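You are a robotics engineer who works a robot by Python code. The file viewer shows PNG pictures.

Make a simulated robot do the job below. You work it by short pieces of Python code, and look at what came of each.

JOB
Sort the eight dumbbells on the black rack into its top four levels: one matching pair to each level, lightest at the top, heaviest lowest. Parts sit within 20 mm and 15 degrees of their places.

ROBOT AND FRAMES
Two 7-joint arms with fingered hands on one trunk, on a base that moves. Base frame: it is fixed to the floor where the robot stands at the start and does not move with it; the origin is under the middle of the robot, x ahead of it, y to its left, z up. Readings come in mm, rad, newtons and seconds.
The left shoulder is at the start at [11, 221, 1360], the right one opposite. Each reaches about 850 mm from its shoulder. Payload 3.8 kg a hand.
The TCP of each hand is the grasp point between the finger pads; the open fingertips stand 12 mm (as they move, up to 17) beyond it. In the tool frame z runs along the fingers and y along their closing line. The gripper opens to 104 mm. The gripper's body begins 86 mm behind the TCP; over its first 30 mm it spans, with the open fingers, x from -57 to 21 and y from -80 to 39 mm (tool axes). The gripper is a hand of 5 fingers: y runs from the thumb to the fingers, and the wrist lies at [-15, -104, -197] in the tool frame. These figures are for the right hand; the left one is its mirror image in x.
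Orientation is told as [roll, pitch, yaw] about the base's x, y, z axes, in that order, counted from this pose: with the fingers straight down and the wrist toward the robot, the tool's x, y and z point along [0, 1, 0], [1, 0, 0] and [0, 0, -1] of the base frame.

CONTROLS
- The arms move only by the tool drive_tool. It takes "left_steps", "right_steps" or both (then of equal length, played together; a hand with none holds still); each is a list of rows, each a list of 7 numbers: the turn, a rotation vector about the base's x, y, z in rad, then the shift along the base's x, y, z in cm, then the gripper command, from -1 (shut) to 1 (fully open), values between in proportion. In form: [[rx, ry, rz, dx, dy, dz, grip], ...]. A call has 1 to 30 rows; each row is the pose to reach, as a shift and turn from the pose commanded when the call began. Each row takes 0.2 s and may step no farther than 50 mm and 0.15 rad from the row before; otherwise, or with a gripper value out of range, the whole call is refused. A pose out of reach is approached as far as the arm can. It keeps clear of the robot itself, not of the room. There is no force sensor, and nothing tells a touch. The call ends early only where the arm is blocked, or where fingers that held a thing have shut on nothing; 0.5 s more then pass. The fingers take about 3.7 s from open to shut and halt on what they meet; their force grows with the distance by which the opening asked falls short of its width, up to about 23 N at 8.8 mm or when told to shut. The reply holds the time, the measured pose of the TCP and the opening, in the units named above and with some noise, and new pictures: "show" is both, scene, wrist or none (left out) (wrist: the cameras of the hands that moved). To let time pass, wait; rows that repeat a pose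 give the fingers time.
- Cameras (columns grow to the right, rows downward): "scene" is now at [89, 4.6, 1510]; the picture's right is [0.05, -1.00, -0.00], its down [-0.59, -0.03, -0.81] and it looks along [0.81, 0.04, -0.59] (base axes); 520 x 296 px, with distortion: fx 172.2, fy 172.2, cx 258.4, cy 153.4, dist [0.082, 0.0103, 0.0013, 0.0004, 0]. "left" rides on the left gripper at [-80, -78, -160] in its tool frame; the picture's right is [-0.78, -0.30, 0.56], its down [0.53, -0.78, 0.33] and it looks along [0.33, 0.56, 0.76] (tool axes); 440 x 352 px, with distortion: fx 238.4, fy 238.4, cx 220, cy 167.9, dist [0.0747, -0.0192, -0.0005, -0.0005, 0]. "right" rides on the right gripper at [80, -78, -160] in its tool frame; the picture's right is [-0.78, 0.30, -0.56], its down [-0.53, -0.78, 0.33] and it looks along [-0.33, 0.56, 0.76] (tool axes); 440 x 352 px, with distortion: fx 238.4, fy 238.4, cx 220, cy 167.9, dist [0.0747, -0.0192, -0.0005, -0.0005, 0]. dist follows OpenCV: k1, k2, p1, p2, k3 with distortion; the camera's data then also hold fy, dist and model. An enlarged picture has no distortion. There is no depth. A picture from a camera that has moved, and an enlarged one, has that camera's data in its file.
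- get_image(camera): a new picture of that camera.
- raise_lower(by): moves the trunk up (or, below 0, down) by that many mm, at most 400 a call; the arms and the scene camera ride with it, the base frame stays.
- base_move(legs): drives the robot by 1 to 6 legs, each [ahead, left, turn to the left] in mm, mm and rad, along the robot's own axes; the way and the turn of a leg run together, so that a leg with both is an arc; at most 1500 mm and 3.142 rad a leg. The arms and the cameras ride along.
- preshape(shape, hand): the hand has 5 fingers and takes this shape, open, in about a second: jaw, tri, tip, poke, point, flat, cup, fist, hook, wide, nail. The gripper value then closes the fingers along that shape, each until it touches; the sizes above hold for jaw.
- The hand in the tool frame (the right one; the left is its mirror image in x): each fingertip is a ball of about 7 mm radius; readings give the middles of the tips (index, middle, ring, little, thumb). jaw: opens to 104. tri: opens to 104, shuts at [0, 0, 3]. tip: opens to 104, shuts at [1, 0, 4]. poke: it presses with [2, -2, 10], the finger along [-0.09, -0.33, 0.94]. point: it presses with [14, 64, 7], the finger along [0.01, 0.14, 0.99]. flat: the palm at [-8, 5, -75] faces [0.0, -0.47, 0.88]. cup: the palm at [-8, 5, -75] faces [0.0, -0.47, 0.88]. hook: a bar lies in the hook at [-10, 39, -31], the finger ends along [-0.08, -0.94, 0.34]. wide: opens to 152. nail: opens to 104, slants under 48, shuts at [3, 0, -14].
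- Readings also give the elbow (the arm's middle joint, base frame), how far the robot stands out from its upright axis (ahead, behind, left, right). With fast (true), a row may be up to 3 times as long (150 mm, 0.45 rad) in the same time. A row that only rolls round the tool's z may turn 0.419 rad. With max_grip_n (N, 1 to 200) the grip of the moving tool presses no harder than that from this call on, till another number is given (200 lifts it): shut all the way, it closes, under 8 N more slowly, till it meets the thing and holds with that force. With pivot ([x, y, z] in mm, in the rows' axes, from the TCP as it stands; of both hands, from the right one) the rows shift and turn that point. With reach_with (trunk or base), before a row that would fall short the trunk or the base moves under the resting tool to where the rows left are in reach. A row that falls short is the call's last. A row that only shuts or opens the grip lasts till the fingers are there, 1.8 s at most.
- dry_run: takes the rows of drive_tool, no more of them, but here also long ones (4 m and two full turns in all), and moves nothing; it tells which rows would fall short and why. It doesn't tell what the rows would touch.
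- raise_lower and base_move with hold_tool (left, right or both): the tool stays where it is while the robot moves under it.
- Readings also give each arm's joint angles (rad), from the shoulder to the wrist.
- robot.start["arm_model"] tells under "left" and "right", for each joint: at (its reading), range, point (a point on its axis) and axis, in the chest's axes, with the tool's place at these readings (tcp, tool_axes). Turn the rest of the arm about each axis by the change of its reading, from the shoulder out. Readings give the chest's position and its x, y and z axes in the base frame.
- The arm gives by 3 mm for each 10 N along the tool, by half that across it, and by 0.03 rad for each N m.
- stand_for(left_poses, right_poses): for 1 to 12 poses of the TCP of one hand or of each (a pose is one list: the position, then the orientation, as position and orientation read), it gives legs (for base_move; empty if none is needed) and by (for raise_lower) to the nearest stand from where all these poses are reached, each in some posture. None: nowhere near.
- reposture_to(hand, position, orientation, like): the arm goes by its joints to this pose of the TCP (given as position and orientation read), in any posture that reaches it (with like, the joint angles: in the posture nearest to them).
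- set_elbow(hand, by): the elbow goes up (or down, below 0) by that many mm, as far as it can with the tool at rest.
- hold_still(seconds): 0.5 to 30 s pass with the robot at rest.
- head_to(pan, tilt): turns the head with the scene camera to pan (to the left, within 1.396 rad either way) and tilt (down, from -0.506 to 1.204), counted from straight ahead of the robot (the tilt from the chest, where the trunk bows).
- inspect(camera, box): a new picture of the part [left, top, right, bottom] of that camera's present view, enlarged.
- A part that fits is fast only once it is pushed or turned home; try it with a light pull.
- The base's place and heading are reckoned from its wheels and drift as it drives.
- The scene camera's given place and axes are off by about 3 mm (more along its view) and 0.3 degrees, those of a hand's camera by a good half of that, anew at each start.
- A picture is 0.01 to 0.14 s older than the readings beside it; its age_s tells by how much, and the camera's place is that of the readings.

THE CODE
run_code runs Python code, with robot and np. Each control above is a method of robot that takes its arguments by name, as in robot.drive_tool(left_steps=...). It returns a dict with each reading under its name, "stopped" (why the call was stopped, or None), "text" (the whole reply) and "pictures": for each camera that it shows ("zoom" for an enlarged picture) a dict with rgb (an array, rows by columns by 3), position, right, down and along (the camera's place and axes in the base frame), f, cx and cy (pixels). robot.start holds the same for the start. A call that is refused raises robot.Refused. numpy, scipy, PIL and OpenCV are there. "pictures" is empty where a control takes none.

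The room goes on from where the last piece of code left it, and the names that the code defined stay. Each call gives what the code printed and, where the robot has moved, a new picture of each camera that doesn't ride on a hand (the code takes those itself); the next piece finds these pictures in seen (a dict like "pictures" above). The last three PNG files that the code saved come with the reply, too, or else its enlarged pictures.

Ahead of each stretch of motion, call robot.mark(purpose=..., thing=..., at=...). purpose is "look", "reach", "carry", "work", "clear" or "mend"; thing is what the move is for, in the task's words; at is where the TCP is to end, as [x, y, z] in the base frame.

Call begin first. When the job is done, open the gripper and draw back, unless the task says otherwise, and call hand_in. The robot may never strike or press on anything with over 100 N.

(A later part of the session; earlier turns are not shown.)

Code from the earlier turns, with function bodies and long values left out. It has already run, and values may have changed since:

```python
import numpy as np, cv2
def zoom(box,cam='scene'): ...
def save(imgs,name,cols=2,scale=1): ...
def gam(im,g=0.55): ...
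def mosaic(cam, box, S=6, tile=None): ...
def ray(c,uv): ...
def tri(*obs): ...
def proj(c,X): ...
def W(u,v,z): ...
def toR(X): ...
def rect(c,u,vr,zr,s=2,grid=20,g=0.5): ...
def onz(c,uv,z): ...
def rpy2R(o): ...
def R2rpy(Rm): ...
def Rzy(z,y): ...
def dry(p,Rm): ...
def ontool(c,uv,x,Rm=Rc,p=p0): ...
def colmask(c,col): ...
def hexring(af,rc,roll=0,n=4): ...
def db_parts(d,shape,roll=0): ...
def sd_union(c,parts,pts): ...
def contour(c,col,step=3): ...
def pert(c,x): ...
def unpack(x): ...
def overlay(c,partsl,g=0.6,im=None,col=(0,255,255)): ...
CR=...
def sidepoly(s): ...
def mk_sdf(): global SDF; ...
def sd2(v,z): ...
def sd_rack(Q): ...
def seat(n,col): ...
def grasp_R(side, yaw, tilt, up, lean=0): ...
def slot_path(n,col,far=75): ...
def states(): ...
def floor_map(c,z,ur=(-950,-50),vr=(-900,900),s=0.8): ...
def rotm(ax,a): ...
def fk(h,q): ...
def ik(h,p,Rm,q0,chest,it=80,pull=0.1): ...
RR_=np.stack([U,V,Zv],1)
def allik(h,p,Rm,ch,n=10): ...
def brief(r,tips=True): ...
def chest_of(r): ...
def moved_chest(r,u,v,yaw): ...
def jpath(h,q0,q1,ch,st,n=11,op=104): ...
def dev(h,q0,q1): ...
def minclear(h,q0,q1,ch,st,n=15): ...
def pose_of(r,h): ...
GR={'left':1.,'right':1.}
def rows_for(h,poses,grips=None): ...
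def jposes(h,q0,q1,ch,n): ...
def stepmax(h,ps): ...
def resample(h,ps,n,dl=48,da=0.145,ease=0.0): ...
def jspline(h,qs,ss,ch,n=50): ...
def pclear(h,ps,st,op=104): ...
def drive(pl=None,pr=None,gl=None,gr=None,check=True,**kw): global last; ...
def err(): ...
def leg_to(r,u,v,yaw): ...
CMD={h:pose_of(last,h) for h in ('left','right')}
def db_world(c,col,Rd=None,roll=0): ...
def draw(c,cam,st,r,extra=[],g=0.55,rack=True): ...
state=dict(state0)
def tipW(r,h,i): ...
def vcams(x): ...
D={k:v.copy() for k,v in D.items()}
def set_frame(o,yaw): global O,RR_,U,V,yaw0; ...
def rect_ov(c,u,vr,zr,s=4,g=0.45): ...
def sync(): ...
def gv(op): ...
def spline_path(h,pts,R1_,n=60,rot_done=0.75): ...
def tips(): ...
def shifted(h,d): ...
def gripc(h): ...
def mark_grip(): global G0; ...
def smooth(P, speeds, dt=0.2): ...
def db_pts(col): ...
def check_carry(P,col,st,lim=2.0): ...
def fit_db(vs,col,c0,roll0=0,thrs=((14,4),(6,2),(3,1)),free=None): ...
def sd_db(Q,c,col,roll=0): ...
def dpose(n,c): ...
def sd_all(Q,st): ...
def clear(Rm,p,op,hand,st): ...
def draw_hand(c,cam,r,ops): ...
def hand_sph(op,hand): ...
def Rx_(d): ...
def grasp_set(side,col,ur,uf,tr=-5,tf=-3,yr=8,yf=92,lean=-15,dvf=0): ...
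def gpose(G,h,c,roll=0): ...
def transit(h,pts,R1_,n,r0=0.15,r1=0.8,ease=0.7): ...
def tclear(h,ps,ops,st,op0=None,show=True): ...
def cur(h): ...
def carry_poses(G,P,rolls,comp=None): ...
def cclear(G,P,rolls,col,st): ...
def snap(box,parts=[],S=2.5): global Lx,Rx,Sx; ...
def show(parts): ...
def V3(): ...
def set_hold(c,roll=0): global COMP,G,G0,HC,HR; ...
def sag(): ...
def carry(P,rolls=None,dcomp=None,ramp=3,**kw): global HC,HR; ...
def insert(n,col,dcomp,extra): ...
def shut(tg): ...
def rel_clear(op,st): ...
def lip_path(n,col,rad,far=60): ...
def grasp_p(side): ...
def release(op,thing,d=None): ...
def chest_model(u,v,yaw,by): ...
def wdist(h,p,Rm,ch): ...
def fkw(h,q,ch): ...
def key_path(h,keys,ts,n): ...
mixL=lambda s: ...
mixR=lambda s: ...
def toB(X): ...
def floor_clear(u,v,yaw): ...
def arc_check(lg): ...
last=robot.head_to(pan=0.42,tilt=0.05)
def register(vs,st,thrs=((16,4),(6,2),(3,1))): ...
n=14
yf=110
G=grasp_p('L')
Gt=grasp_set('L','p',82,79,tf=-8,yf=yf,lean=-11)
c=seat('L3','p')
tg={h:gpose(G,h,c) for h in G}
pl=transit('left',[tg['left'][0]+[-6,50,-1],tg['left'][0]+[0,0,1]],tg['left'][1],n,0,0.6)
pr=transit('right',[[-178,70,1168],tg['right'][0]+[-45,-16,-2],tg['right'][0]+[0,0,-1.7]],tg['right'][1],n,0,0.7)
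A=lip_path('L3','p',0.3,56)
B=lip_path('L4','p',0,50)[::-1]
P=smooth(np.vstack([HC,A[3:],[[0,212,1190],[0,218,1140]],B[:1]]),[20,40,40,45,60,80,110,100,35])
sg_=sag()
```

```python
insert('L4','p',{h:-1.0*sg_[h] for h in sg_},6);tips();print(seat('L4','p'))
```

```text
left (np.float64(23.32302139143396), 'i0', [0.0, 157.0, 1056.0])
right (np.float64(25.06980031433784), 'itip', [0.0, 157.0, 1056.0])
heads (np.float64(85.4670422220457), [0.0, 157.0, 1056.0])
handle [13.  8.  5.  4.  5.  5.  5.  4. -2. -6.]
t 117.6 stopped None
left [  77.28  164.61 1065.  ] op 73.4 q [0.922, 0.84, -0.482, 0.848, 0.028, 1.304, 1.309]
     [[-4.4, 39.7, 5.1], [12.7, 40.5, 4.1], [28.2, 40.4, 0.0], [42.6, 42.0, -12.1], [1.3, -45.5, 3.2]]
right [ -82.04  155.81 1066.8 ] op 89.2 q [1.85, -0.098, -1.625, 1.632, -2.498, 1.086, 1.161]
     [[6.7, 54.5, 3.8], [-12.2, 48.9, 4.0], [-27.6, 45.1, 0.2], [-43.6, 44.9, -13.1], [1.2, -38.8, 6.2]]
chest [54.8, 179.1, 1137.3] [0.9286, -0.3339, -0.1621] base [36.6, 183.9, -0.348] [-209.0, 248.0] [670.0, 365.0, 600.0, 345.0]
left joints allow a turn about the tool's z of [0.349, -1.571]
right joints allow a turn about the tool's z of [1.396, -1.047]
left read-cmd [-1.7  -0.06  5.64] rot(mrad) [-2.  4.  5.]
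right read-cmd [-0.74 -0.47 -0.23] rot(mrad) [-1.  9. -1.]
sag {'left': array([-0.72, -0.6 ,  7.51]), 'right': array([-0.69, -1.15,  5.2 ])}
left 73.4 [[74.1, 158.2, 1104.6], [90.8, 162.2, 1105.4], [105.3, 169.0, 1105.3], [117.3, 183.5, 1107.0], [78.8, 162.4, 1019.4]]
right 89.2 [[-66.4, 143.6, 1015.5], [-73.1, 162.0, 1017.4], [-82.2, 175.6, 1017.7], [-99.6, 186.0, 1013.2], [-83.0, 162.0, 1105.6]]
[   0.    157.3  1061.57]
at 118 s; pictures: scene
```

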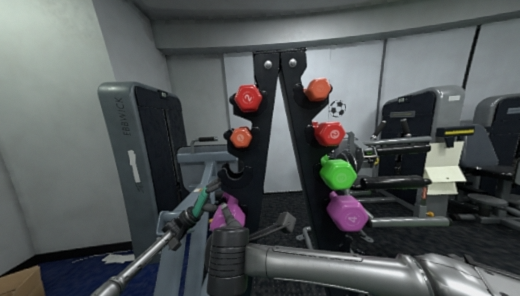

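```python
release({'right':103,'left':97},'the purple 4 kg dumbbell, fourth level left',{'right':[0,0,-7],'left':[0,0,2]});state['L4']='p'
def eval_move(a_,b_,col,st,trs=(-8,-3,2),fs=((100,-3,-15),(105,-3,-20),(110,-3,-20),(105,-9,-20),(110,-3,-25))):
    af,lh,L,rh=D[col];P=np.vstack([smooth(lip_path(n_,col,0.8 if n_=='L2' else 0,60),[25]*8) for n_ in (a_,b_)]);ur={'o':61.5,'r':68,'g':75}[col];uf={'o':63,'r':68,'g':73}[col];s=''
    for tr in trs:
        Gt=grasp_set('L',col,ur,uf,tr=tr,yr=6 if col=='o' else 9);s+=' %5.1f %-5s'%clear(Gt['left'][1],P+Gt['left'][0],af-3,'left',st)[:2]
    s+='|'
    for yf,tf,ln in fs:
        Gt=grasp_set('L',col,ur,uf,tf=tf,yf=yf,lean=ln);s+=' %5.1f %-5s'%clear(Gt['right'][1],P+Gt['right'][0],af-3,'right',st)[:2]
    B_=db_pts(col);print(a_,b_,col,s,'heads',round(min(sd_all(B_+c_,st).min() for c_ in P),1))
for seq in ([('L2','L3'),('L1','L2'),('L3','L1')],[('L1','L3'),('L2','L1'),('L3','L2'),('L5','L3')]):
    st=dict(state)
    for a_,b_ in seq:
        col=st.pop(a_);eval_move(a_,b_,col,st);st[b_]=col
    print()
ch=chest_of(last)
for yf,tf,ln in ((100,-3,-15),(105,-3,-20),(110,-3,-20),(105,-9,-20),(115,-10,-12)):
    Gt=grasp_set('L','o',61.5,63,tf=tf,yf=yf,lean=ln,yr=6,tr=-2);print(yf,tf,ln,[[round(wdist(h,*gpose(Gt,h,c_),ch)) for c_ in slot_path('L1','o',62)[[0,-1]]] for h in Gt])
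```

```text
t 120.1 stopped None
left [  72.6   165.01 1066.1 ] op 95.9 q [0.918, 0.838, -0.482, 0.852, 0.026, 1.304, 1.307]
     [[-6.1, 53.8, 4.3], [10.4, 55.6, 4.1], [28.1, 56.4, -0.3], [41.8, 54.7, -17.1], [0.0, -56.7, 2.5]]
right [ -82.21  157.03 1059.6 ] op 97.5 q [1.829, -0.105, -1.644, 1.62, -2.529, 1.07, 1.173]
     [[5.6, 58.9, 3.3], [-10.9, 59.8, 3.8], [-28.5, 58.8, 0.0], [-42.6, 56.0, -17.5], [0.0, -57.8, 2.1]]
chest [52.0, 178.1, 1136.4] [0.9291, -0.3337, -0.1596] base [36.5, 183.9, -0.348] [-209.0, 248.0] [665.0, 365.0, 598.0, 345.0]
left joints allow a turn about the tool's z of [0.349, -1.571]
right joints allow a turn about the tool's z of [1.396, -1.047]
left read-cmd [-6.38  0.34  4.74] rot(mrad) [-2.  1.  2.]
right read-cmd [-0.92  0.75 -0.43] rot(mrad) [-0.  0. -1.]
L2 L3 o    7.9 t1      8.1 t1      8.4 t1   |   7.5 t1      8.7 t1      6.6 t1     10.5 t1     10.0 t1    heads 11.7
L1 L2 r   12.0 t1     12.0 t1     12.5 t1   |  21.1 itip   19.3 itip   17.9 itip   16.4 itip   17.2 itip  heads 59.9
L3 L1 o    3.8 t1      8.2 t1      8.4 t1   |   9.1 r1      8.8 r1     10.0 r1      4.5 r1      8.3 l1    heads 25.6

L1 L3 r   11.4 t1     12.0 t1     12.5 t1   |  18.8 r1     17.5 r1     17.5 r1     12.5 l1     15.9 l1    heads 24.7
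L2 L1 o    7.9 t1      8.1 t1      8.4 t1   |  16.6 itip   15.0 itip   13.7 itip   12.5 itip   13.1 itip  heads 57.3
L3 L2 r   12.0 t1     12.0 t1     11.6 itip |  15.7 t2     17.5 r1     15.8 t1     12.5 l1     15.9 l1    heads 10.8
L5 L3 g   16.9 t1     17.3 itip   14.6 itip |  18.3 t2     17.5 l1     17.7 l2     13.2 l1     15.3 l2    heads 13.9

100 -3 -15 [[577, 592], [571, 625]]
105 -3 -20 [[577, 592], [564, 617]]
110 -3 -20 [[577, 592], [559, 610]]
105 -9 -20 [[577, 592], [546, 598]]
115 -10 -12 [[577, 592], [539, 586]]
at 120 s; pictures: scene
```

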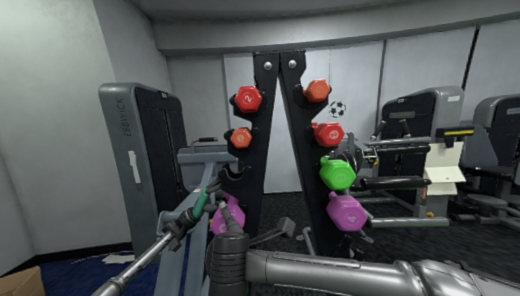

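```python
CMD['left']=(CMD['left'][0]-RR_@[-6.38,0.34,4.74],CMD['left'][1]);CMD['right']=(CMD['right'][0]-RR_@[-0.92,0.75,-0.43],CMD['right'][1])
def release(op,thing,d=None):
    robot.mark(purpose='clear',thing=thing,at=list(CMD['left'][0]))
    d=d or {};op=op if isinstance(op,dict) else {'left':op,'right':op}
    drive([shifted('left',d.get('left',[0,0,0]))]*2,[shifted('right',d.get('right',[0,0,0]))]*2,[gv(op['left']-4),gv(op['left'])],[gv(op['right']-4),gv(op['right'])],check=False);brief(last,False);err()
print(cur('left')[0],cur('right')[0])
G=grasp_set('L','r',68,67,tr=-3,yr=9,tf=-7,yf=110,lean=-15)
c=seat('L1','r');tg={h:gpose(G,h,c) for h in G}
n=13
p,_=cur('left');pl=transit('left',[p+[-6,52,2],[64,236,1130],[62,215,1250],tg['left'][0]+[-8,75,-6]],tg['left'][1],n,0.2,1)
p,Rm=cur('right');pr=transit('right',[p+[-42,-14,-1],[-136,125,1130],[-134,92,1260],tg['right'][0]+[-56,-18,-6]],tg['right'][1],n,0.2,1)
ops=np.clip(98-np.maximum(np.arange(n)-4,0)*5,76,98)
assert min(tclear('right',pr,np.minimum(ops+4,102),state),tclear('left',pl,ops,state))>2
def top_path(n_,col):
    P=slot_path(n_,col)[:6];v,z=CR[n_];return np.vstack([P,[[0,v+42,z+35],[0,v+62,z+26]]])
A=top_path('L1','r');B=slot_path('L3','r',52)[::-1]
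Pr=smooth(np.vstack([A,[[0,168,1350],[0,186,1285],[0,194,1238]],B[:1]]),[15,40,50,55,60,70,85,110,150,140,80,35]);print(len(Pr))
st={k:v for k,v in state.items() if k!='L1'};cclear(G,Pr,0,'r',st);cp=carry_poses(G,Pr,0,{'left':[0,0,4],'right':[0,0,6]})
t=robot.dry_run(left_steps=rows_for('left',pl[::2]+cp['left']),right_steps=rows_for('right',pr[::2]+cp['right']))['text'];print(t[:200]);assert t.startswith('every')
robot.mark(purpose='reach',thing='the red 2 kg dumbbell on the left',at=list(W(*tg['left'][0])))
drive(pl,pr,[GR['left']]*4+[gv(76)]*(n-4),[GR['right']]*4+[gv(76)]*(n-4));brief(last,False);err()
```

```text
[  78.98  164.67 1061.36] [ -81.29  156.28 1060.03]
right [40.36  0.01] 4/i1 9/i2 13 8/mtip 7/itip 16 38 53 35 29 28 29 30
left [40.77  0.01] 6/i2 14 27 29 24 37 41 34 40 37 23 22 23
17
left (np.float64(12.539210360707155), 't1', [0.0, 83.0, 1379.0])
right (np.float64(12.960907416243543), 'i1', [0.0, 176.0, 1324.0])
heads (np.float64(23.029365408895114), [0.0, 185.0, 1288.0])
handle [ 3.  6.  6.  6.  6.  7.  9. 11. 11. 17. 34. 20. 15. 24. 30. 28. 20.]
every row is in reach
left fingertips at the last pose, as now bent (base frame): [[739.0, 338.0, 1281.0], [755.0, 343.0, 1282.0], [770.0, 351.0, 1283.0], [780.0, 371.0, 1280.0], [745.0, 336.0, 1171.0
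t 124.0 stopped None
left [  58.42  160.28 1360.  ] op 74.3 q [1.421, 0.949, -0.548, 1.047, -0.096, 0.922, 1.758]
right [-127.     63.04 1358.5 ] op 75.0 q [2.236, 0.105, -1.175, 1.496, -1.904, 1.332, 0.595]
chest [52.3, 176.8, 1135.6] [0.9288, -0.3337, -0.161] base [36.5, 183.9, -0.348] [-209.0, 248.0] [654.0, 365.0, 584.0, 345.0]
left joints allow a turn about the tool's z of [0.524, -0.873]
right joints allow a turn about the tool's z of [3.142, -2.269]
left read-cmd [-0.96 -0.29  0.04] rot(mrad) [ 2. -0. -1.]
right read-cmd [-1.2   0.43 -1.31] rot(mrad) [-2.  1.  4.]
at 124 s; pictures: scene
```

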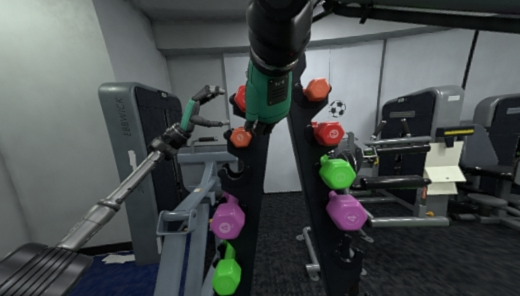

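```python
def shut(tg):
    d={h:(tg[h][0]-cur(h)[0])-0.5*(toR(last[h+'_position'])-cur(h)[0]) for h in tg};print('trim',d)
    assert max(np.abs(v).max() for v in d.values())<5
    drive([shifted('left',d['left'])]*2,[shifted('right',d['right'])]*2,[GR['left'],-1],[GR['right'],-1],check=False);brief(last);err();tips()
n=6
pl=transit('left',[tg['left'][0]+[-5,40,-1],tg['left'][0]+[0,0,0.5]],tg['left'][1],n);pr=transit('right',[tg['right'][0]+[-35,-12,-2],tg['right'][0]+[0,0,-0.5]],tg['right'][1],n)
assert min(tclear('right',pr,75,state),tclear('left',pl,74,state))>2
drive(pl,pr);err();shut(tg)
snap([170,50,320,260],db_world(c,'r')+db_world(seat('L2','o'),'o')+db_world(seat('L4','p'),'p'))
```

```text
right [12.92  0.  ] 23 16 11 8/ttip 6/t2 6/t2
left [16.54  0.  ] 24 18 12 9/t2 8/i2 8/i1
left read-cmd [-1.42 -1.01  0.34] rot(mrad) [ 3.  0. -2.]
right read-cmd [-0.78  0.46 -0.61] rot(mrad) [-2.  1.  3.]
trim {'left': array([ 0.71,  0.51, -0.67]), 'right': array([ 0.39, -0.23,  0.8 ])}
t 127.7 stopped None
left [  66.76   86.49 1367.3 ] op 46.5 q [1.501, 0.794, -0.606, 0.997, -0.154, 0.84, 1.707]
     [[-6.3, 32.2, 3.9], [11.5, 31.6, 3.6], [27.0, 27.0, 1.1], [41.9, 27.8, -11.4], [0.1, -34.1, 3.0]]
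right [ -70.49   81.87 1365.9 ] op 48.6 q [2.321, -0.045, -1.297, 1.185, -1.812, 1.187, 0.487]
     [[6.1, 34.9, 4.0], [-11.0, 31.0, 4.0], [-27.1, 27.2, 0.1], [-43.1, 29.6, -11.6], [0.5, -34.2, 3.2]]
chest [51.9, 176.7, 1134.7] [0.9288, -0.3336, -0.1616] base [36.5, 183.9, -0.348] [-209.0, 248.0] [697.0, 365.0, 522.0, 345.0]
left joints allow a turn about the tool's z of [0.349, -0.873]
right joints allow a turn about the tool's z of [5.76, -2.269]
left read-cmd [-1.32  0.4   1.5 ] rot(mrad) [ 3.  0. -0.]
right read-cmd [-1.08  1.49 -0.21] rot(mrad) [0. 2. 1.]
left 46.5 [[60.9, 83.2, 1399.7], [78.4, 86.3, 1399.0], [93.4, 90.9, 1394.3], [106.2, 105.6, 1394.5], [67.6, 81.9, 1333.4]]
right 48.6 [[-58.0, 70.6, 1334.5], [-64.0, 87.1, 1333.8], [-73.2, 101.3, 1332.9], [-88.5, 111.5, 1325.1], [-74.1, 89.4, 1399.2]]
at 128 s; pictures: scene, a.png, b.png
```

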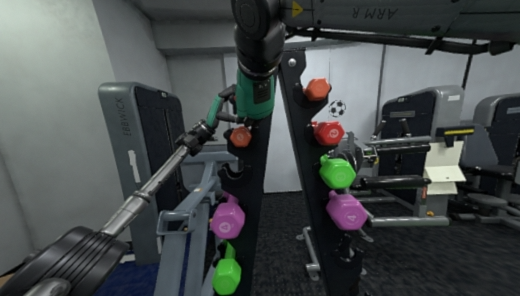

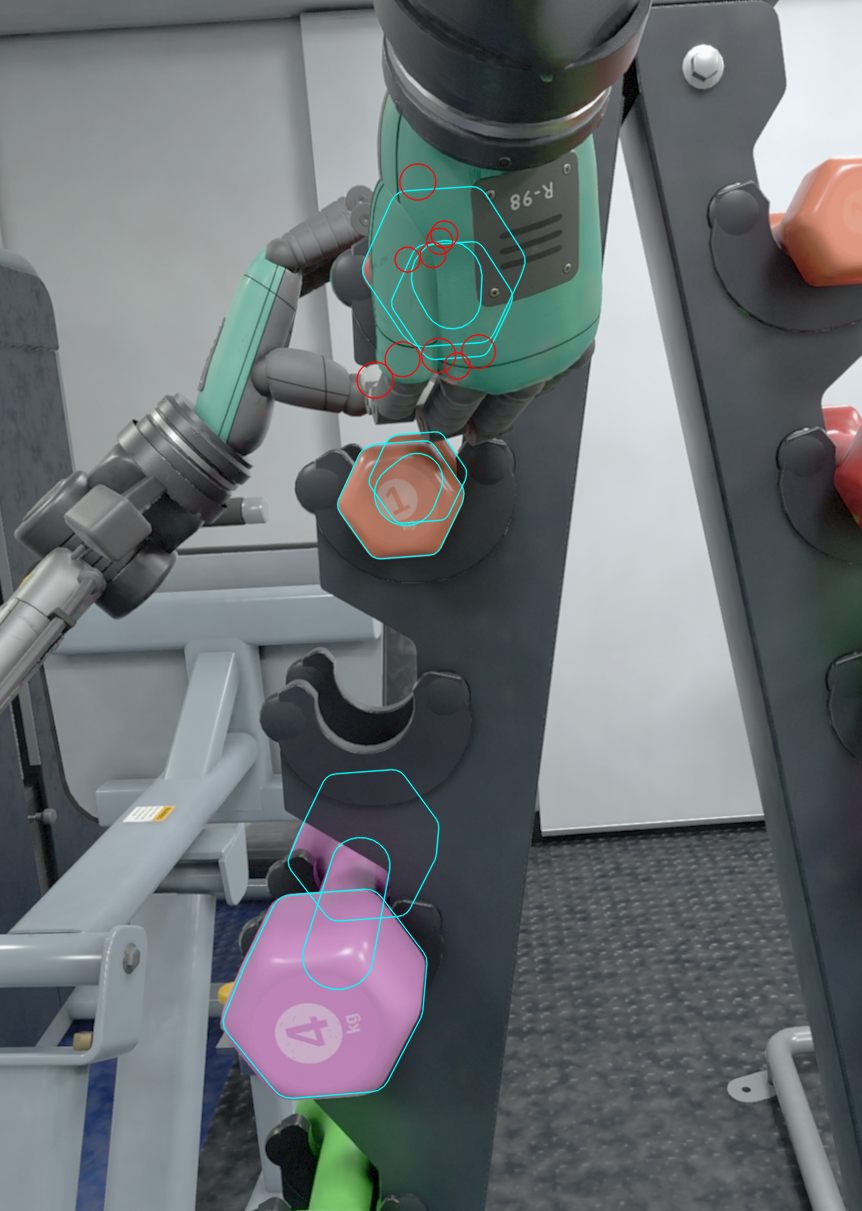

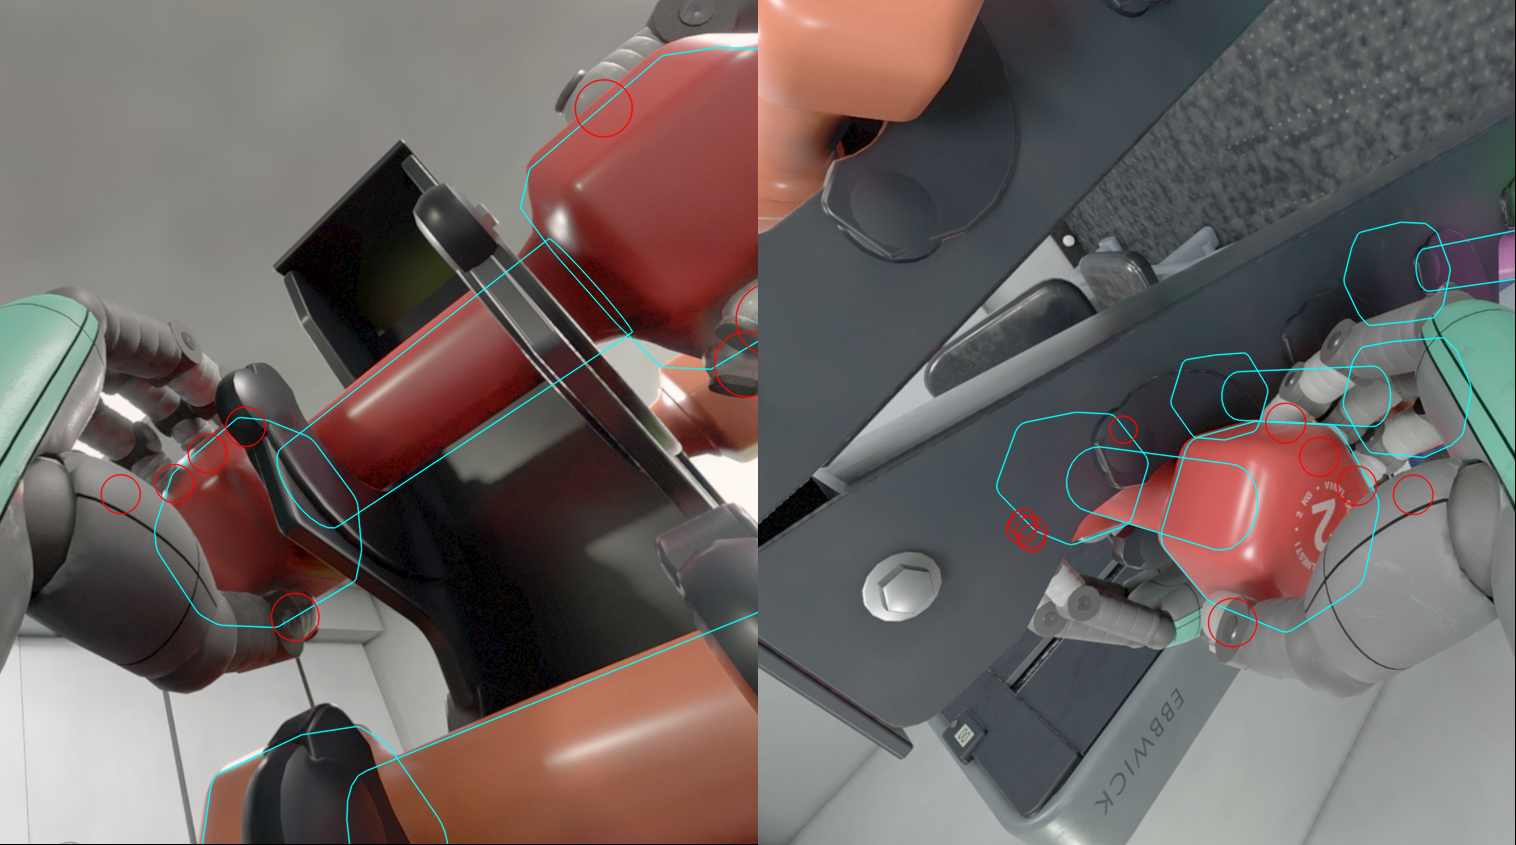

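```python
set_hold(seat('L1','r'));state.pop('L1')
assert cclear(G,Pr,0,'r',state)>4
robot.mark(purpose='carry',thing='the red 2 kg dumbbell to the free third level, to make room at the top',at=list(W(*gpose(G,'left',seat('L3','r'))[0])))
carry(Pr,dcomp={'right':[-1,0,4],'left':[-1,0,4]},ramp=2);brief(last);err();sg_=sag()
assert max(np.abs(v).max() for v in sg_.values())<5
insert('L3','r',{h:-0.9*sg_[h] for h in sg_},3.5);tips();print(seat('L3','r'));rel_clear(72,state)
snap([160,100,310,250],db_world(seat('L3','r'),'r')+db_world(seat('L2','o'),'o')+db_world(seat('L4','p'),'p'))
```

```text
left (np.float64(13.382603496367405), 't1', [0.0, 83.0, 1379.0])
right (np.float64(12.689629871299466), 'i1', [0.0, 176.0, 1324.0])
heads (np.float64(23.029365408895114), [0.0, 185.0, 1288.0])
handle [ 3.  6.  6.  6.  6.  7.  9. 11. 11. 17. 34. 20. 15. 24. 30. 28. 20.]
t 131.6 stopped None
left [  69.27  191.41 1225.1 ] op 43.7 q [1.07, 0.984, -0.438, 1.042, 0.056, 1.117, 1.534]
     [[-5.9, 28.5, 3.8], [11.1, 29.7, 4.2], [28.1, 25.7, -0.3], [41.9, 27.8, -11.4], [0.2, -36.6, 2.7]]
right [ -67.87  185.98 1223.1 ] op 48.6 q [2.365, -0.241, -1.623, 1.318, -1.906, 0.984, 0.949]
     [[5.1, 37.6, 3.8], [-11.1, 34.5, 3.8], [-27.9, 27.2, -0.1], [-43.1, 29.6, -11.6], [-1.1, -31.1, 2.6]]
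chest [54.9, 178.1, 1136.8] [0.9284, -0.3338, -0.1631] base [36.5, 183.9, -0.348] [-209.0, 248.0] [652.0, 365.0, 618.0, 345.0]
left joints allow a turn about the tool's z of [0.524, -1.222]
right joints allow a turn about the tool's z of [2.618, -0.349]
left read-cmd [ 2.19 -0.41 -0.81] rot(mrad) [ 1.  2. -1.]
right read-cmd [ 2.54 -0.14 -3.12] rot(mrad) [-1.  4. -2.]
sag {'left': array([ 2.56, -0.92, -0.96]), 'right': array([ 2.53, -1.41, -2.22])}
left (np.float64(12.823321827019502), 't1', [0.0, 136.0, 1175.0])
right (np.float64(8.363123061407592), 'r1', [0.0, 135.0, 1170.0])
heads (np.float64(24.77959777662956), [0.0, 154.0, 1210.0])
handle [16. 11.  7.  6.  6.  6.  6.  6.  1. -4.]
t 134.1 stopped None
left [  65.98  140.57 1174.9 ] op 43.7 q [0.988, 0.89, -0.443, 1.075, 0.056, 1.093, 1.407]
     [[-5.8, 30.1, 3.5], [11.1, 29.7, 4.2], [28.1, 25.7, -0.3], [41.9, 27.8, -11.4], [0.2, -36.6, 2.7]]
right [ -70.11  136.54 1175.  ] op 48.6 q [2.185, -0.073, -1.618, 1.541, -2.129, 1.021, 1.016]
     [[4.6, 37.4, 4.2], [-10.7, 32.9, 4.1], [-27.7, 26.1, 0.3], [-43.1, 29.6, -11.6], [-0.4, -31.8, 2.9]]
chest [53.4, 178.0, 1136.9] [0.9288, -0.3338, -0.1612] base [36.6, 183.9, -0.348] [-209.0, 248.0] [672.0, 365.0, 571.0, 345.0]
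left joints allow a turn about the tool's z of [0.698, -1.396]
right joints allow a turn about the tool's z of [2.793, -1.745]
left read-cmd [ 1.2  -0.07  0.78] rot(mrad) [ 2.  2. -3.]
right read-cmd [ 2.58  1.15 -0.56] rot(mrad) [ 1.  6. -4.]
sag {'left': array([-0.72,  0.34,  1.89]), 'right': array([0.54, 1.12, 3.23])}
left 43.7 [[60.6, 137.7, 1205.1], [77.4, 139.6, 1204.8], [93.5, 146.4, 1200.5], [105.5, 159.6, 1202.0], [66.8, 136.1, 1138.5]]
right 48.6 [[-57.6, 126.1, 1140.8], [-63.1, 141.1, 1141.2], [-73.1, 156.8, 1142.9], [-88.1, 166.3, 1134.3], [-73.7, 144.3, 1205.8]]
[   0.    135.37 1173.13]
72 {'left': (np.float64(11.466860331966672), 't1'), 'right': (np.float64(11.603589780602736), 'l1')}
at 134 s; pictures: scene, a.png, b.png
```

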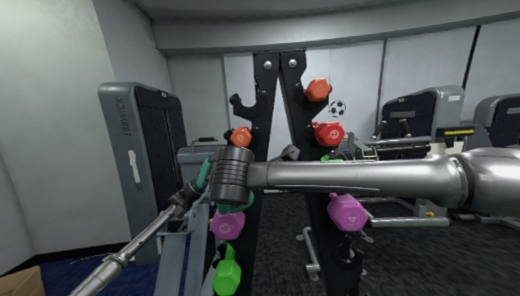

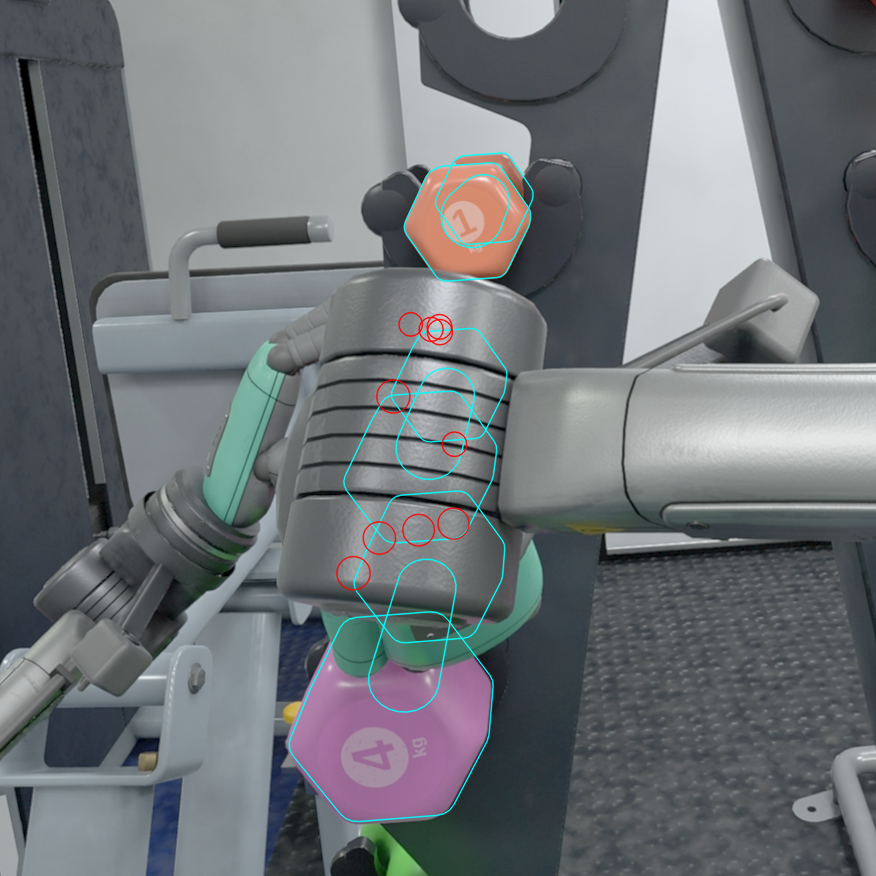

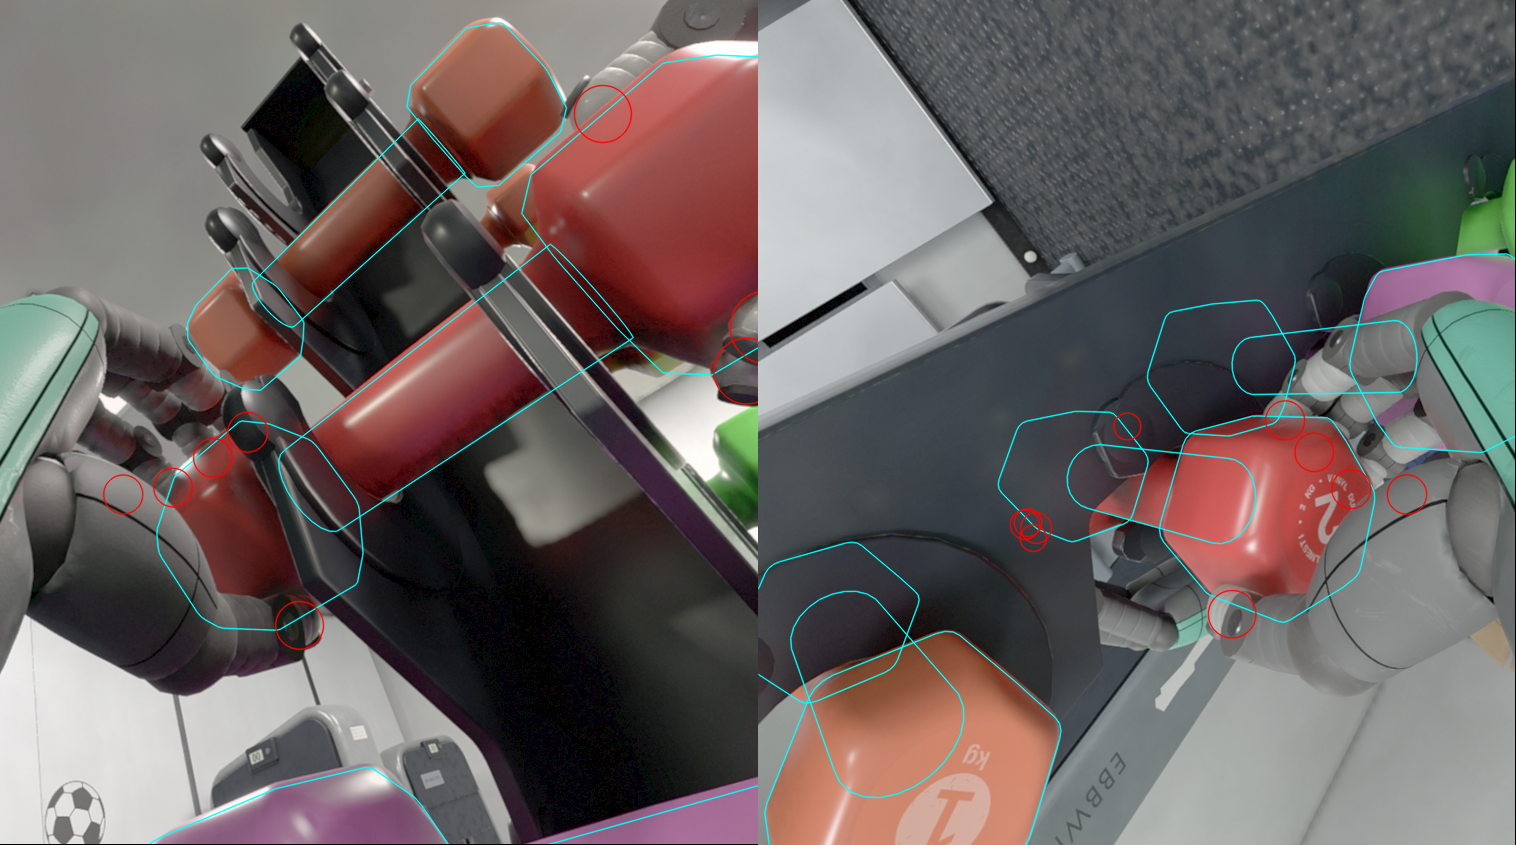

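```python
def release(op,thing,d=None):
    robot.mark(purpose='clear',thing=thing,at=list(CMD['left'][0]))
    d=d or {};op=op if isinstance(op,dict) else {'left':op,'right':op}
    drive([shifted('left',d.get('left',[0,0,0]))]*2,[shifted('right',d.get('right',[0,0,0]))]*2,[GR['left'],gv(op['left'])],[GR['right'],gv(op['right'])],check=False);brief(last,False);err()
release({'left':72,'right':74},'the red 2 kg dumbbell, waiting in the third level',{'left':[0,0,-2],'right':[0,0,-3]});state['L3']='r'
def hop(tg,n,opl,opr,zmid_v,umid,dz=(0.5,-0.5),lim=2):
    p,_=cur('left');t=tg['left'][0];pl=transit('left',[p+[-6,46,0],[(p[0]+t[0])/2-6,zmid_v,(p[2]+t[2])/2],t+[-5,48,0],t+[0,0,dz[0]]],tg['left'][1],n)
    p,Rm=cur('right');t=tg['right'][0];k0=Rm[1,2]/Rm[0,2];k1=tg['right'][1][1,2]/tg['right'][1][0,2]
    pr=transit('right',[p+[-42,-42*k0,-1],[umid,(p[1]+t[1])/2-25*(k0+k1),(p[2]+t[2])/2],t+[-44,-44*k1,-1.5],t+[0,0,dz[1]]],tg['right'][1],n)
    def sched(h,op):
        o0=(GR[h]+1)*52;k=n//2-2;return [GR[h]]*k+[gv(op)]*(n-k),o0+np.clip(op-o0,-5*np.maximum(np.arange(n)-k+1,0),5*np.maximum(np.arange(n)-k,0))
    gl,ol_=sched('left',opl);gr,or_=sched('right',opr)
    assert min(tclear('right',pr,or_,state),tclear('left',pl,ol_,state))>lim
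    return pl,pr,gl,gr
G=grasp_set('L','o',62,62,tr=-3,yr=6,tf=-7,yf=113,lean=-9)
c=seat('L2','o');tg={h:gpose(G,h,c) for h in G}
mv=hop(tg,13,64,66,186,-124)
A=lip_path('L2','o',1.0,52);B=top_path('L1','o')[::-1]
Po=smooth(np.vstack([A[:-1],[[0,166,1345],[0,163,1378]],B[:2]]),[15,40,45,45,45,50,60,100,100,65,35]);print(len(Po))
st={k:v for k,v in state.items() if k!='L2'};cclear(G,Po,0,'o',st);cp=carry_poses(G,Po,0,{'left':[0,0,4],'right':[0,0,4]})
t=robot.dry_run(left_steps=rows_for('left',mv[0][::2]+cp['left']),right_steps=rows_for('right',mv[1][::2]+cp['right']))['text'];print(t[:100]);assert t.startswith('every')
robot.mark(purpose='reach',thing='the orange 1 kg dumbbell on the left',at=list(W(*tg['left'][0])))
drive(*mv);err();shut(tg)
snap([160,70,310,240],db_world(seat('L3','r'),'r')+db_world(seat('L2','o'),'o')+db_world(seat('L4','p'),'p'))
```

```text
t 135.8 stopped None
left [  63.11  140.07 1172.8 ] op 73.3 q [0.981, 0.888, -0.442, 1.077, 0.058, 1.094, 1.401]
right [ -72.94  136.44 1171.3 ] op 72.4 q [2.18, -0.073, -1.625, 1.546, -2.145, 1.016, 1.028]
chest [52.1, 177.9, 1135.8] [0.9291, -0.3337, -0.1596] base [36.5, 183.9, -0.348] [-209.0, 248.0] [668.0, 365.0, 569.0, 345.0]
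left joints allow a turn about the tool's z of [0.698, -1.396]
right joints allow a turn about the tool's z of [2.793, -1.745]
left read-cmd [-1.67 -0.57  0.68] rot(mrad) [ 2.  0. -1.]
right read-cmd [-0.25  1.05 -1.26] rot(mrad) [-1. -1. -5.]
right [26.04  0.02] 6/itip 7/itip 9/itip 15 13 15 17 24 24 17 11 9/ttip 8/t2
left [26.94  0.01] 6/i2 9/itip 15 16 15 8/ttip 11 17 15 12 10 9/ttip 9/ttip
16
left (np.float64(8.618574091078337), 't1', [0.0, 107.0, 1280.0])
right (np.float64(12.099139065861682), 'itip', [0.0, 107.0, 1280.0])
heads (np.float64(56.26879696574598), [0.0, 107.0, 1280.0])
handle [ 3.  8.  7.  7.  7.  6.  6. 11. 20. 28. 22. 19. 15. 12. 12. 11.]
every row is in reach
left fingertips at the last pose, as now bent (base frame): [[740.0, 274.0, 14
left read-cmd [-1.34  0.35  0.83] rot(mrad) [4. 2. 7.]
right read-cmd [-0.71  1.85 -1.11] rot(mrad) [-0.  1. -3.]
trim {'left': array([ 0.67, -0.17, -0.92]), 'right': array([ 0.35, -0.93,  1.06])}
t 140.8 stopped None
left [  61.16  110.41 1276.3 ] op 36.4 q [1.246, 0.864, -0.522, 1.073, -0.037, 0.969, 1.588]
     [[-6.1, 27.4, 4.2], [10.8, 26.7, 5.2], [28.1, 19.6, 0.3], [42.2, 22.0, -12.3], [0.0, -28.2, 2.4]]
right [ -65.61  106.09 1275.9 ] op 38.8 q [2.238, 0.014, -1.442, 1.391, -1.838, 1.0, 0.695]
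     [[4.9, 28.7, 4.0], [-11.8, 27.2, 4.2], [-27.9, 21.6, -0.4], [-43.5, 23.4, -12.3], [0.7, -28.8, 2.1]]
chest [52.1, 177.4, 1133.3] [0.9287, -0.3336, -0.1619] base [36.5, 183.9, -0.348] [-209.0, 248.0] [682.0, 365.0, 546.0, 345.0]
left joints allow a turn about the tool's z of [0.524, -1.047]
right joints allow a turn about the tool's z of [3.142, -1.745]
left read-cmd [-1.09 -0.28  0.55] rot(mrad) [5. 0. 3.]
right read-cmd [-1.22  1.28 -0.67] rot(mrad) [-1.  2.  1.]
left 36.4 [[55.4, 106.9, 1303.9], [72.3, 107.7, 1303.2], [89.0, 114.1, 1295.9], [101.7, 128.2, 1297.7], [61.6, 106.7, 1248.2]]
right 38.8 [[-55.3, 100.3, 1249.0], [-61.5, 115.9, 1247.9], [-72.6, 129.4, 1250.3], [-88.9, 138.9, 1244.7], [-68.3, 109.1, 1304.5]]
at 141 s; pictures: scene, a.png, b.png
```

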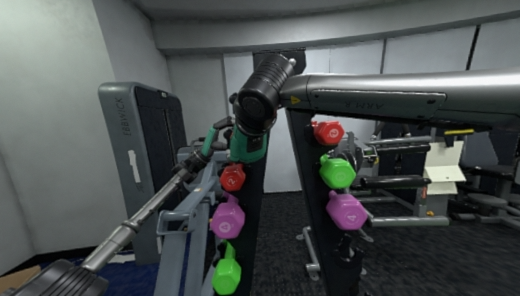

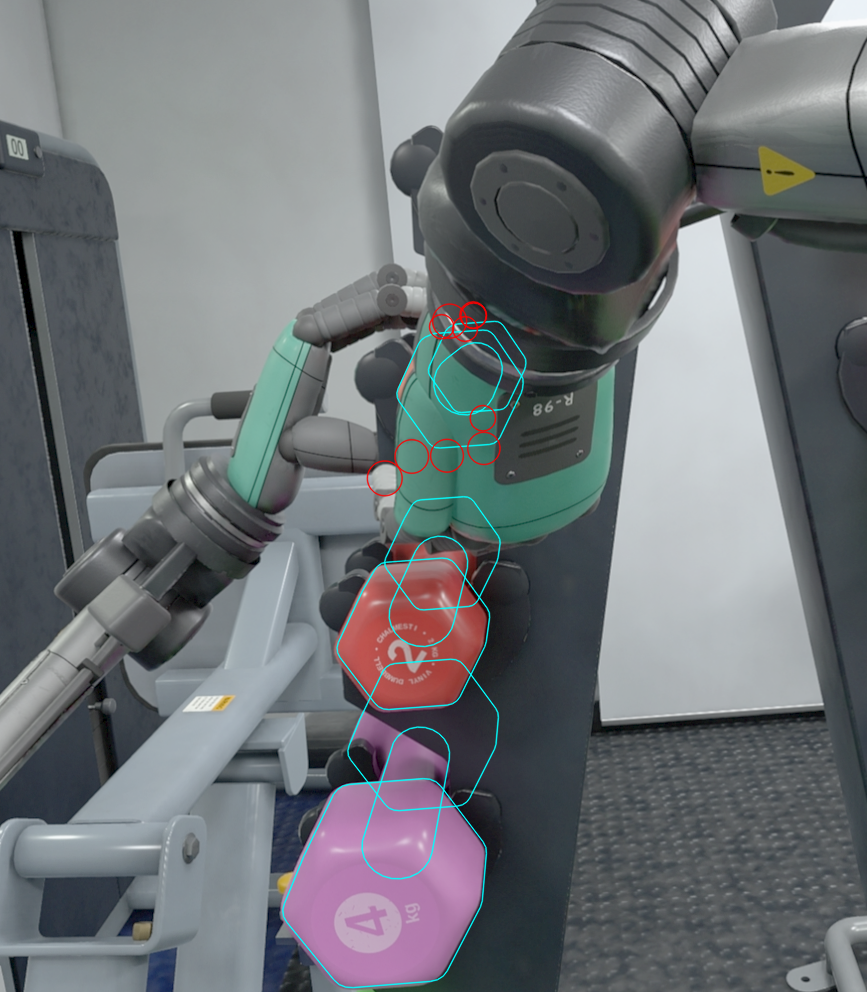

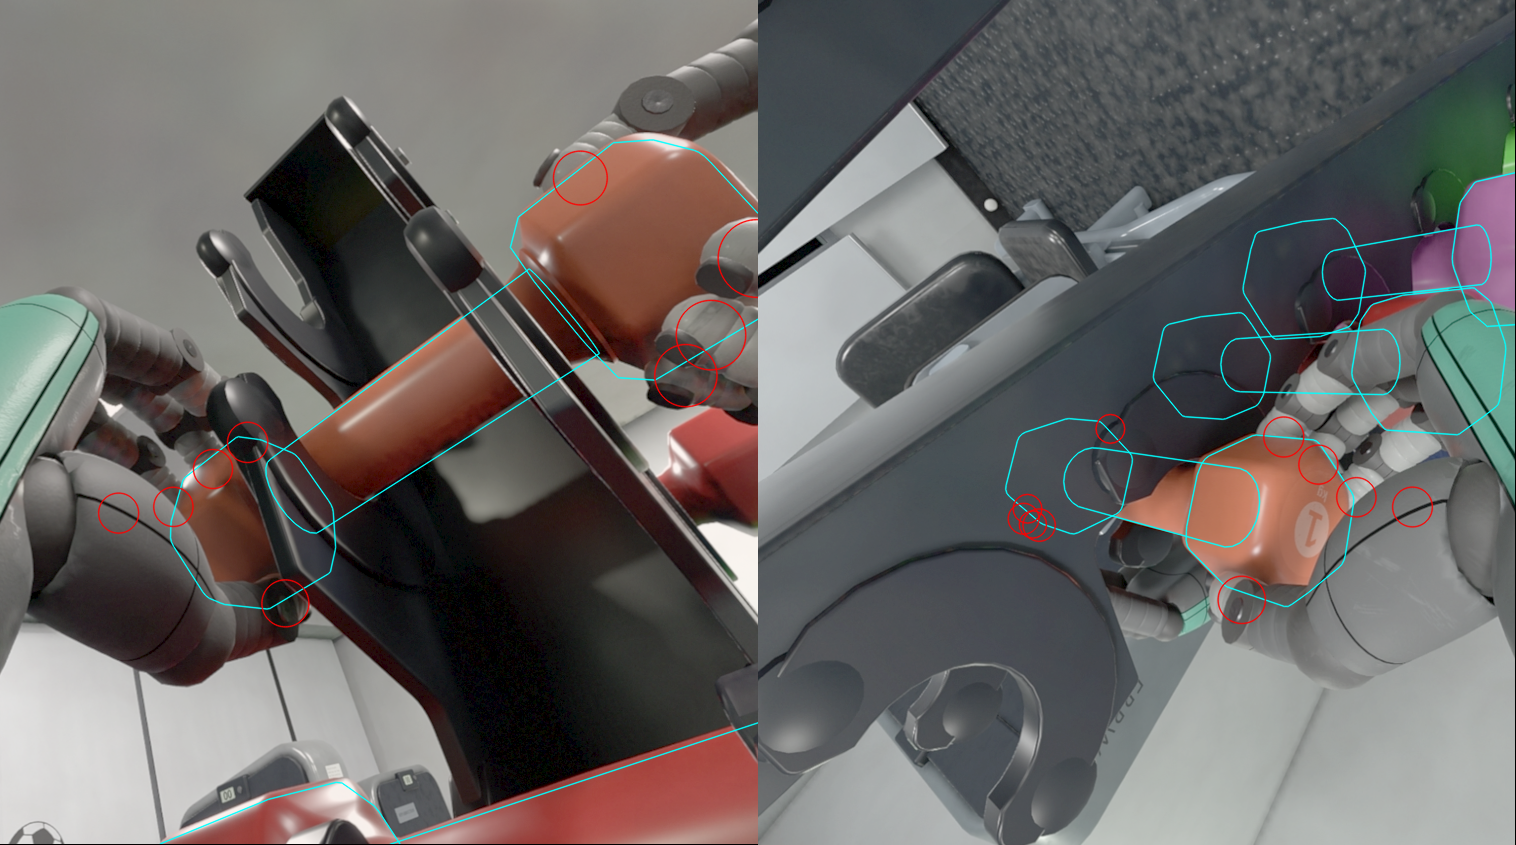

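```python
set_hold(seat('L2','o'));state.pop('L2')
Po=smooth(np.vstack([A[:-1],[[0,166,1345],[0,163,1378]],B[:-1],B[-1]-[0,0,3.5]]),[15,40,45,45,45,50,60,100,100,80,65,60,55,50,45,40,20]);print(len(Po))
assert cclear(G,Po,0,'o',state)>4
robot.mark(purpose='carry',thing='the orange 1 kg dumbbell to the top level, left',at=list(W(*gpose(G,'left',seat('L1','o'))[0])))
carry(Po,dcomp={'right':[0,0,1.5],'left':[0,0,2.3]},ramp=2);brief(last);err();sg_=sag();tips();print(seat('L1','o'));rel_clear(62,state)
snap([160,55,310,200],db_world(seat('L3','r'),'r')+db_world(seat('L1','o'),'o'))
```

```text
23
left (np.float64(9.239774007107005), 't1', [0.0, 107.0, 1280.0])
right (np.float64(11.746277983976068), 'itip', [0.0, 82.0, 1362.0])
heads (np.float64(56.302345568562586), [0.0, 107.0, 1280.0])
handle [ 3.  8.  7.  7.  6.  6.  6. 12. 20. 28. 21. 19. 14. 13. 11.  8.  7.  8.  7.  7.  7.  1. -4.]
t 145.9 stopped None
left [  61.13   85.48 1365.  ] op 35.1 q [1.513, 0.782, -0.611, 0.962, -0.152, 0.901, 1.733]
     [[-5.7, 26.0, 4.3], [11.5, 26.1, 4.7], [28.1, 19.6, 0.3], [42.2, 22.0, -12.3], [-0.4, -29.4, 3.0]]
right [ -63.95   80.07 1363.6 ] op 38.1 q [2.473, 0.009, -1.543, 1.166, -1.452, 0.956, 0.459]
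     [[5.4, 28.8, 4.0], [-11.1, 27.2, 2.9], [-27.9, 21.6, -0.4], [-43.5, 23.4, -12.3], [0.7, -28.8, 2.1]]
chest [51.2, 178.9, 1135.9] [0.9289, -0.3337, -0.1605] base [36.6, 183.9, -0.348] [-209.0, 248.0] [694.0, 365.0, 524.0, 345.0]
left joints allow a turn about the tool's z of [0.349, -1.047]
right joints allow a turn about the tool's z of [5.76, -1.571]
left read-cmd [-1.13  0.05  1.98] rot(mrad) [ 4. -0. -3.]
right read-cmd [0.44 0.53 0.56] rot(mrad) [ 1. -2. -1.]
sag {'left': array([0.04, 0.08, 2.65]), 'right': array([ 1.48, -1.16,  2.73])}
left 35.1 [[55.8, 81.9, 1391.2], [72.9, 83.2, 1391.3], [89.0, 89.0, 1384.6], [101.7, 103.1, 1386.4], [61.2, 81.0, 1335.8]]
right 38.1 [[-53.3, 73.9, 1336.7], [-60.6, 88.8, 1335.6], [-70.8, 103.4, 1338.1], [-87.1, 113.0, 1332.4], [-66.8, 83.0, 1392.2]]
[   0.     81.63 1364.85]
62 {'left': (np.float64(11.895688346191115), 't1'), 'right': (np.float64(9.594303728996149), 'itip')}
at 146 s; pictures: scene, a.png, b.png
```

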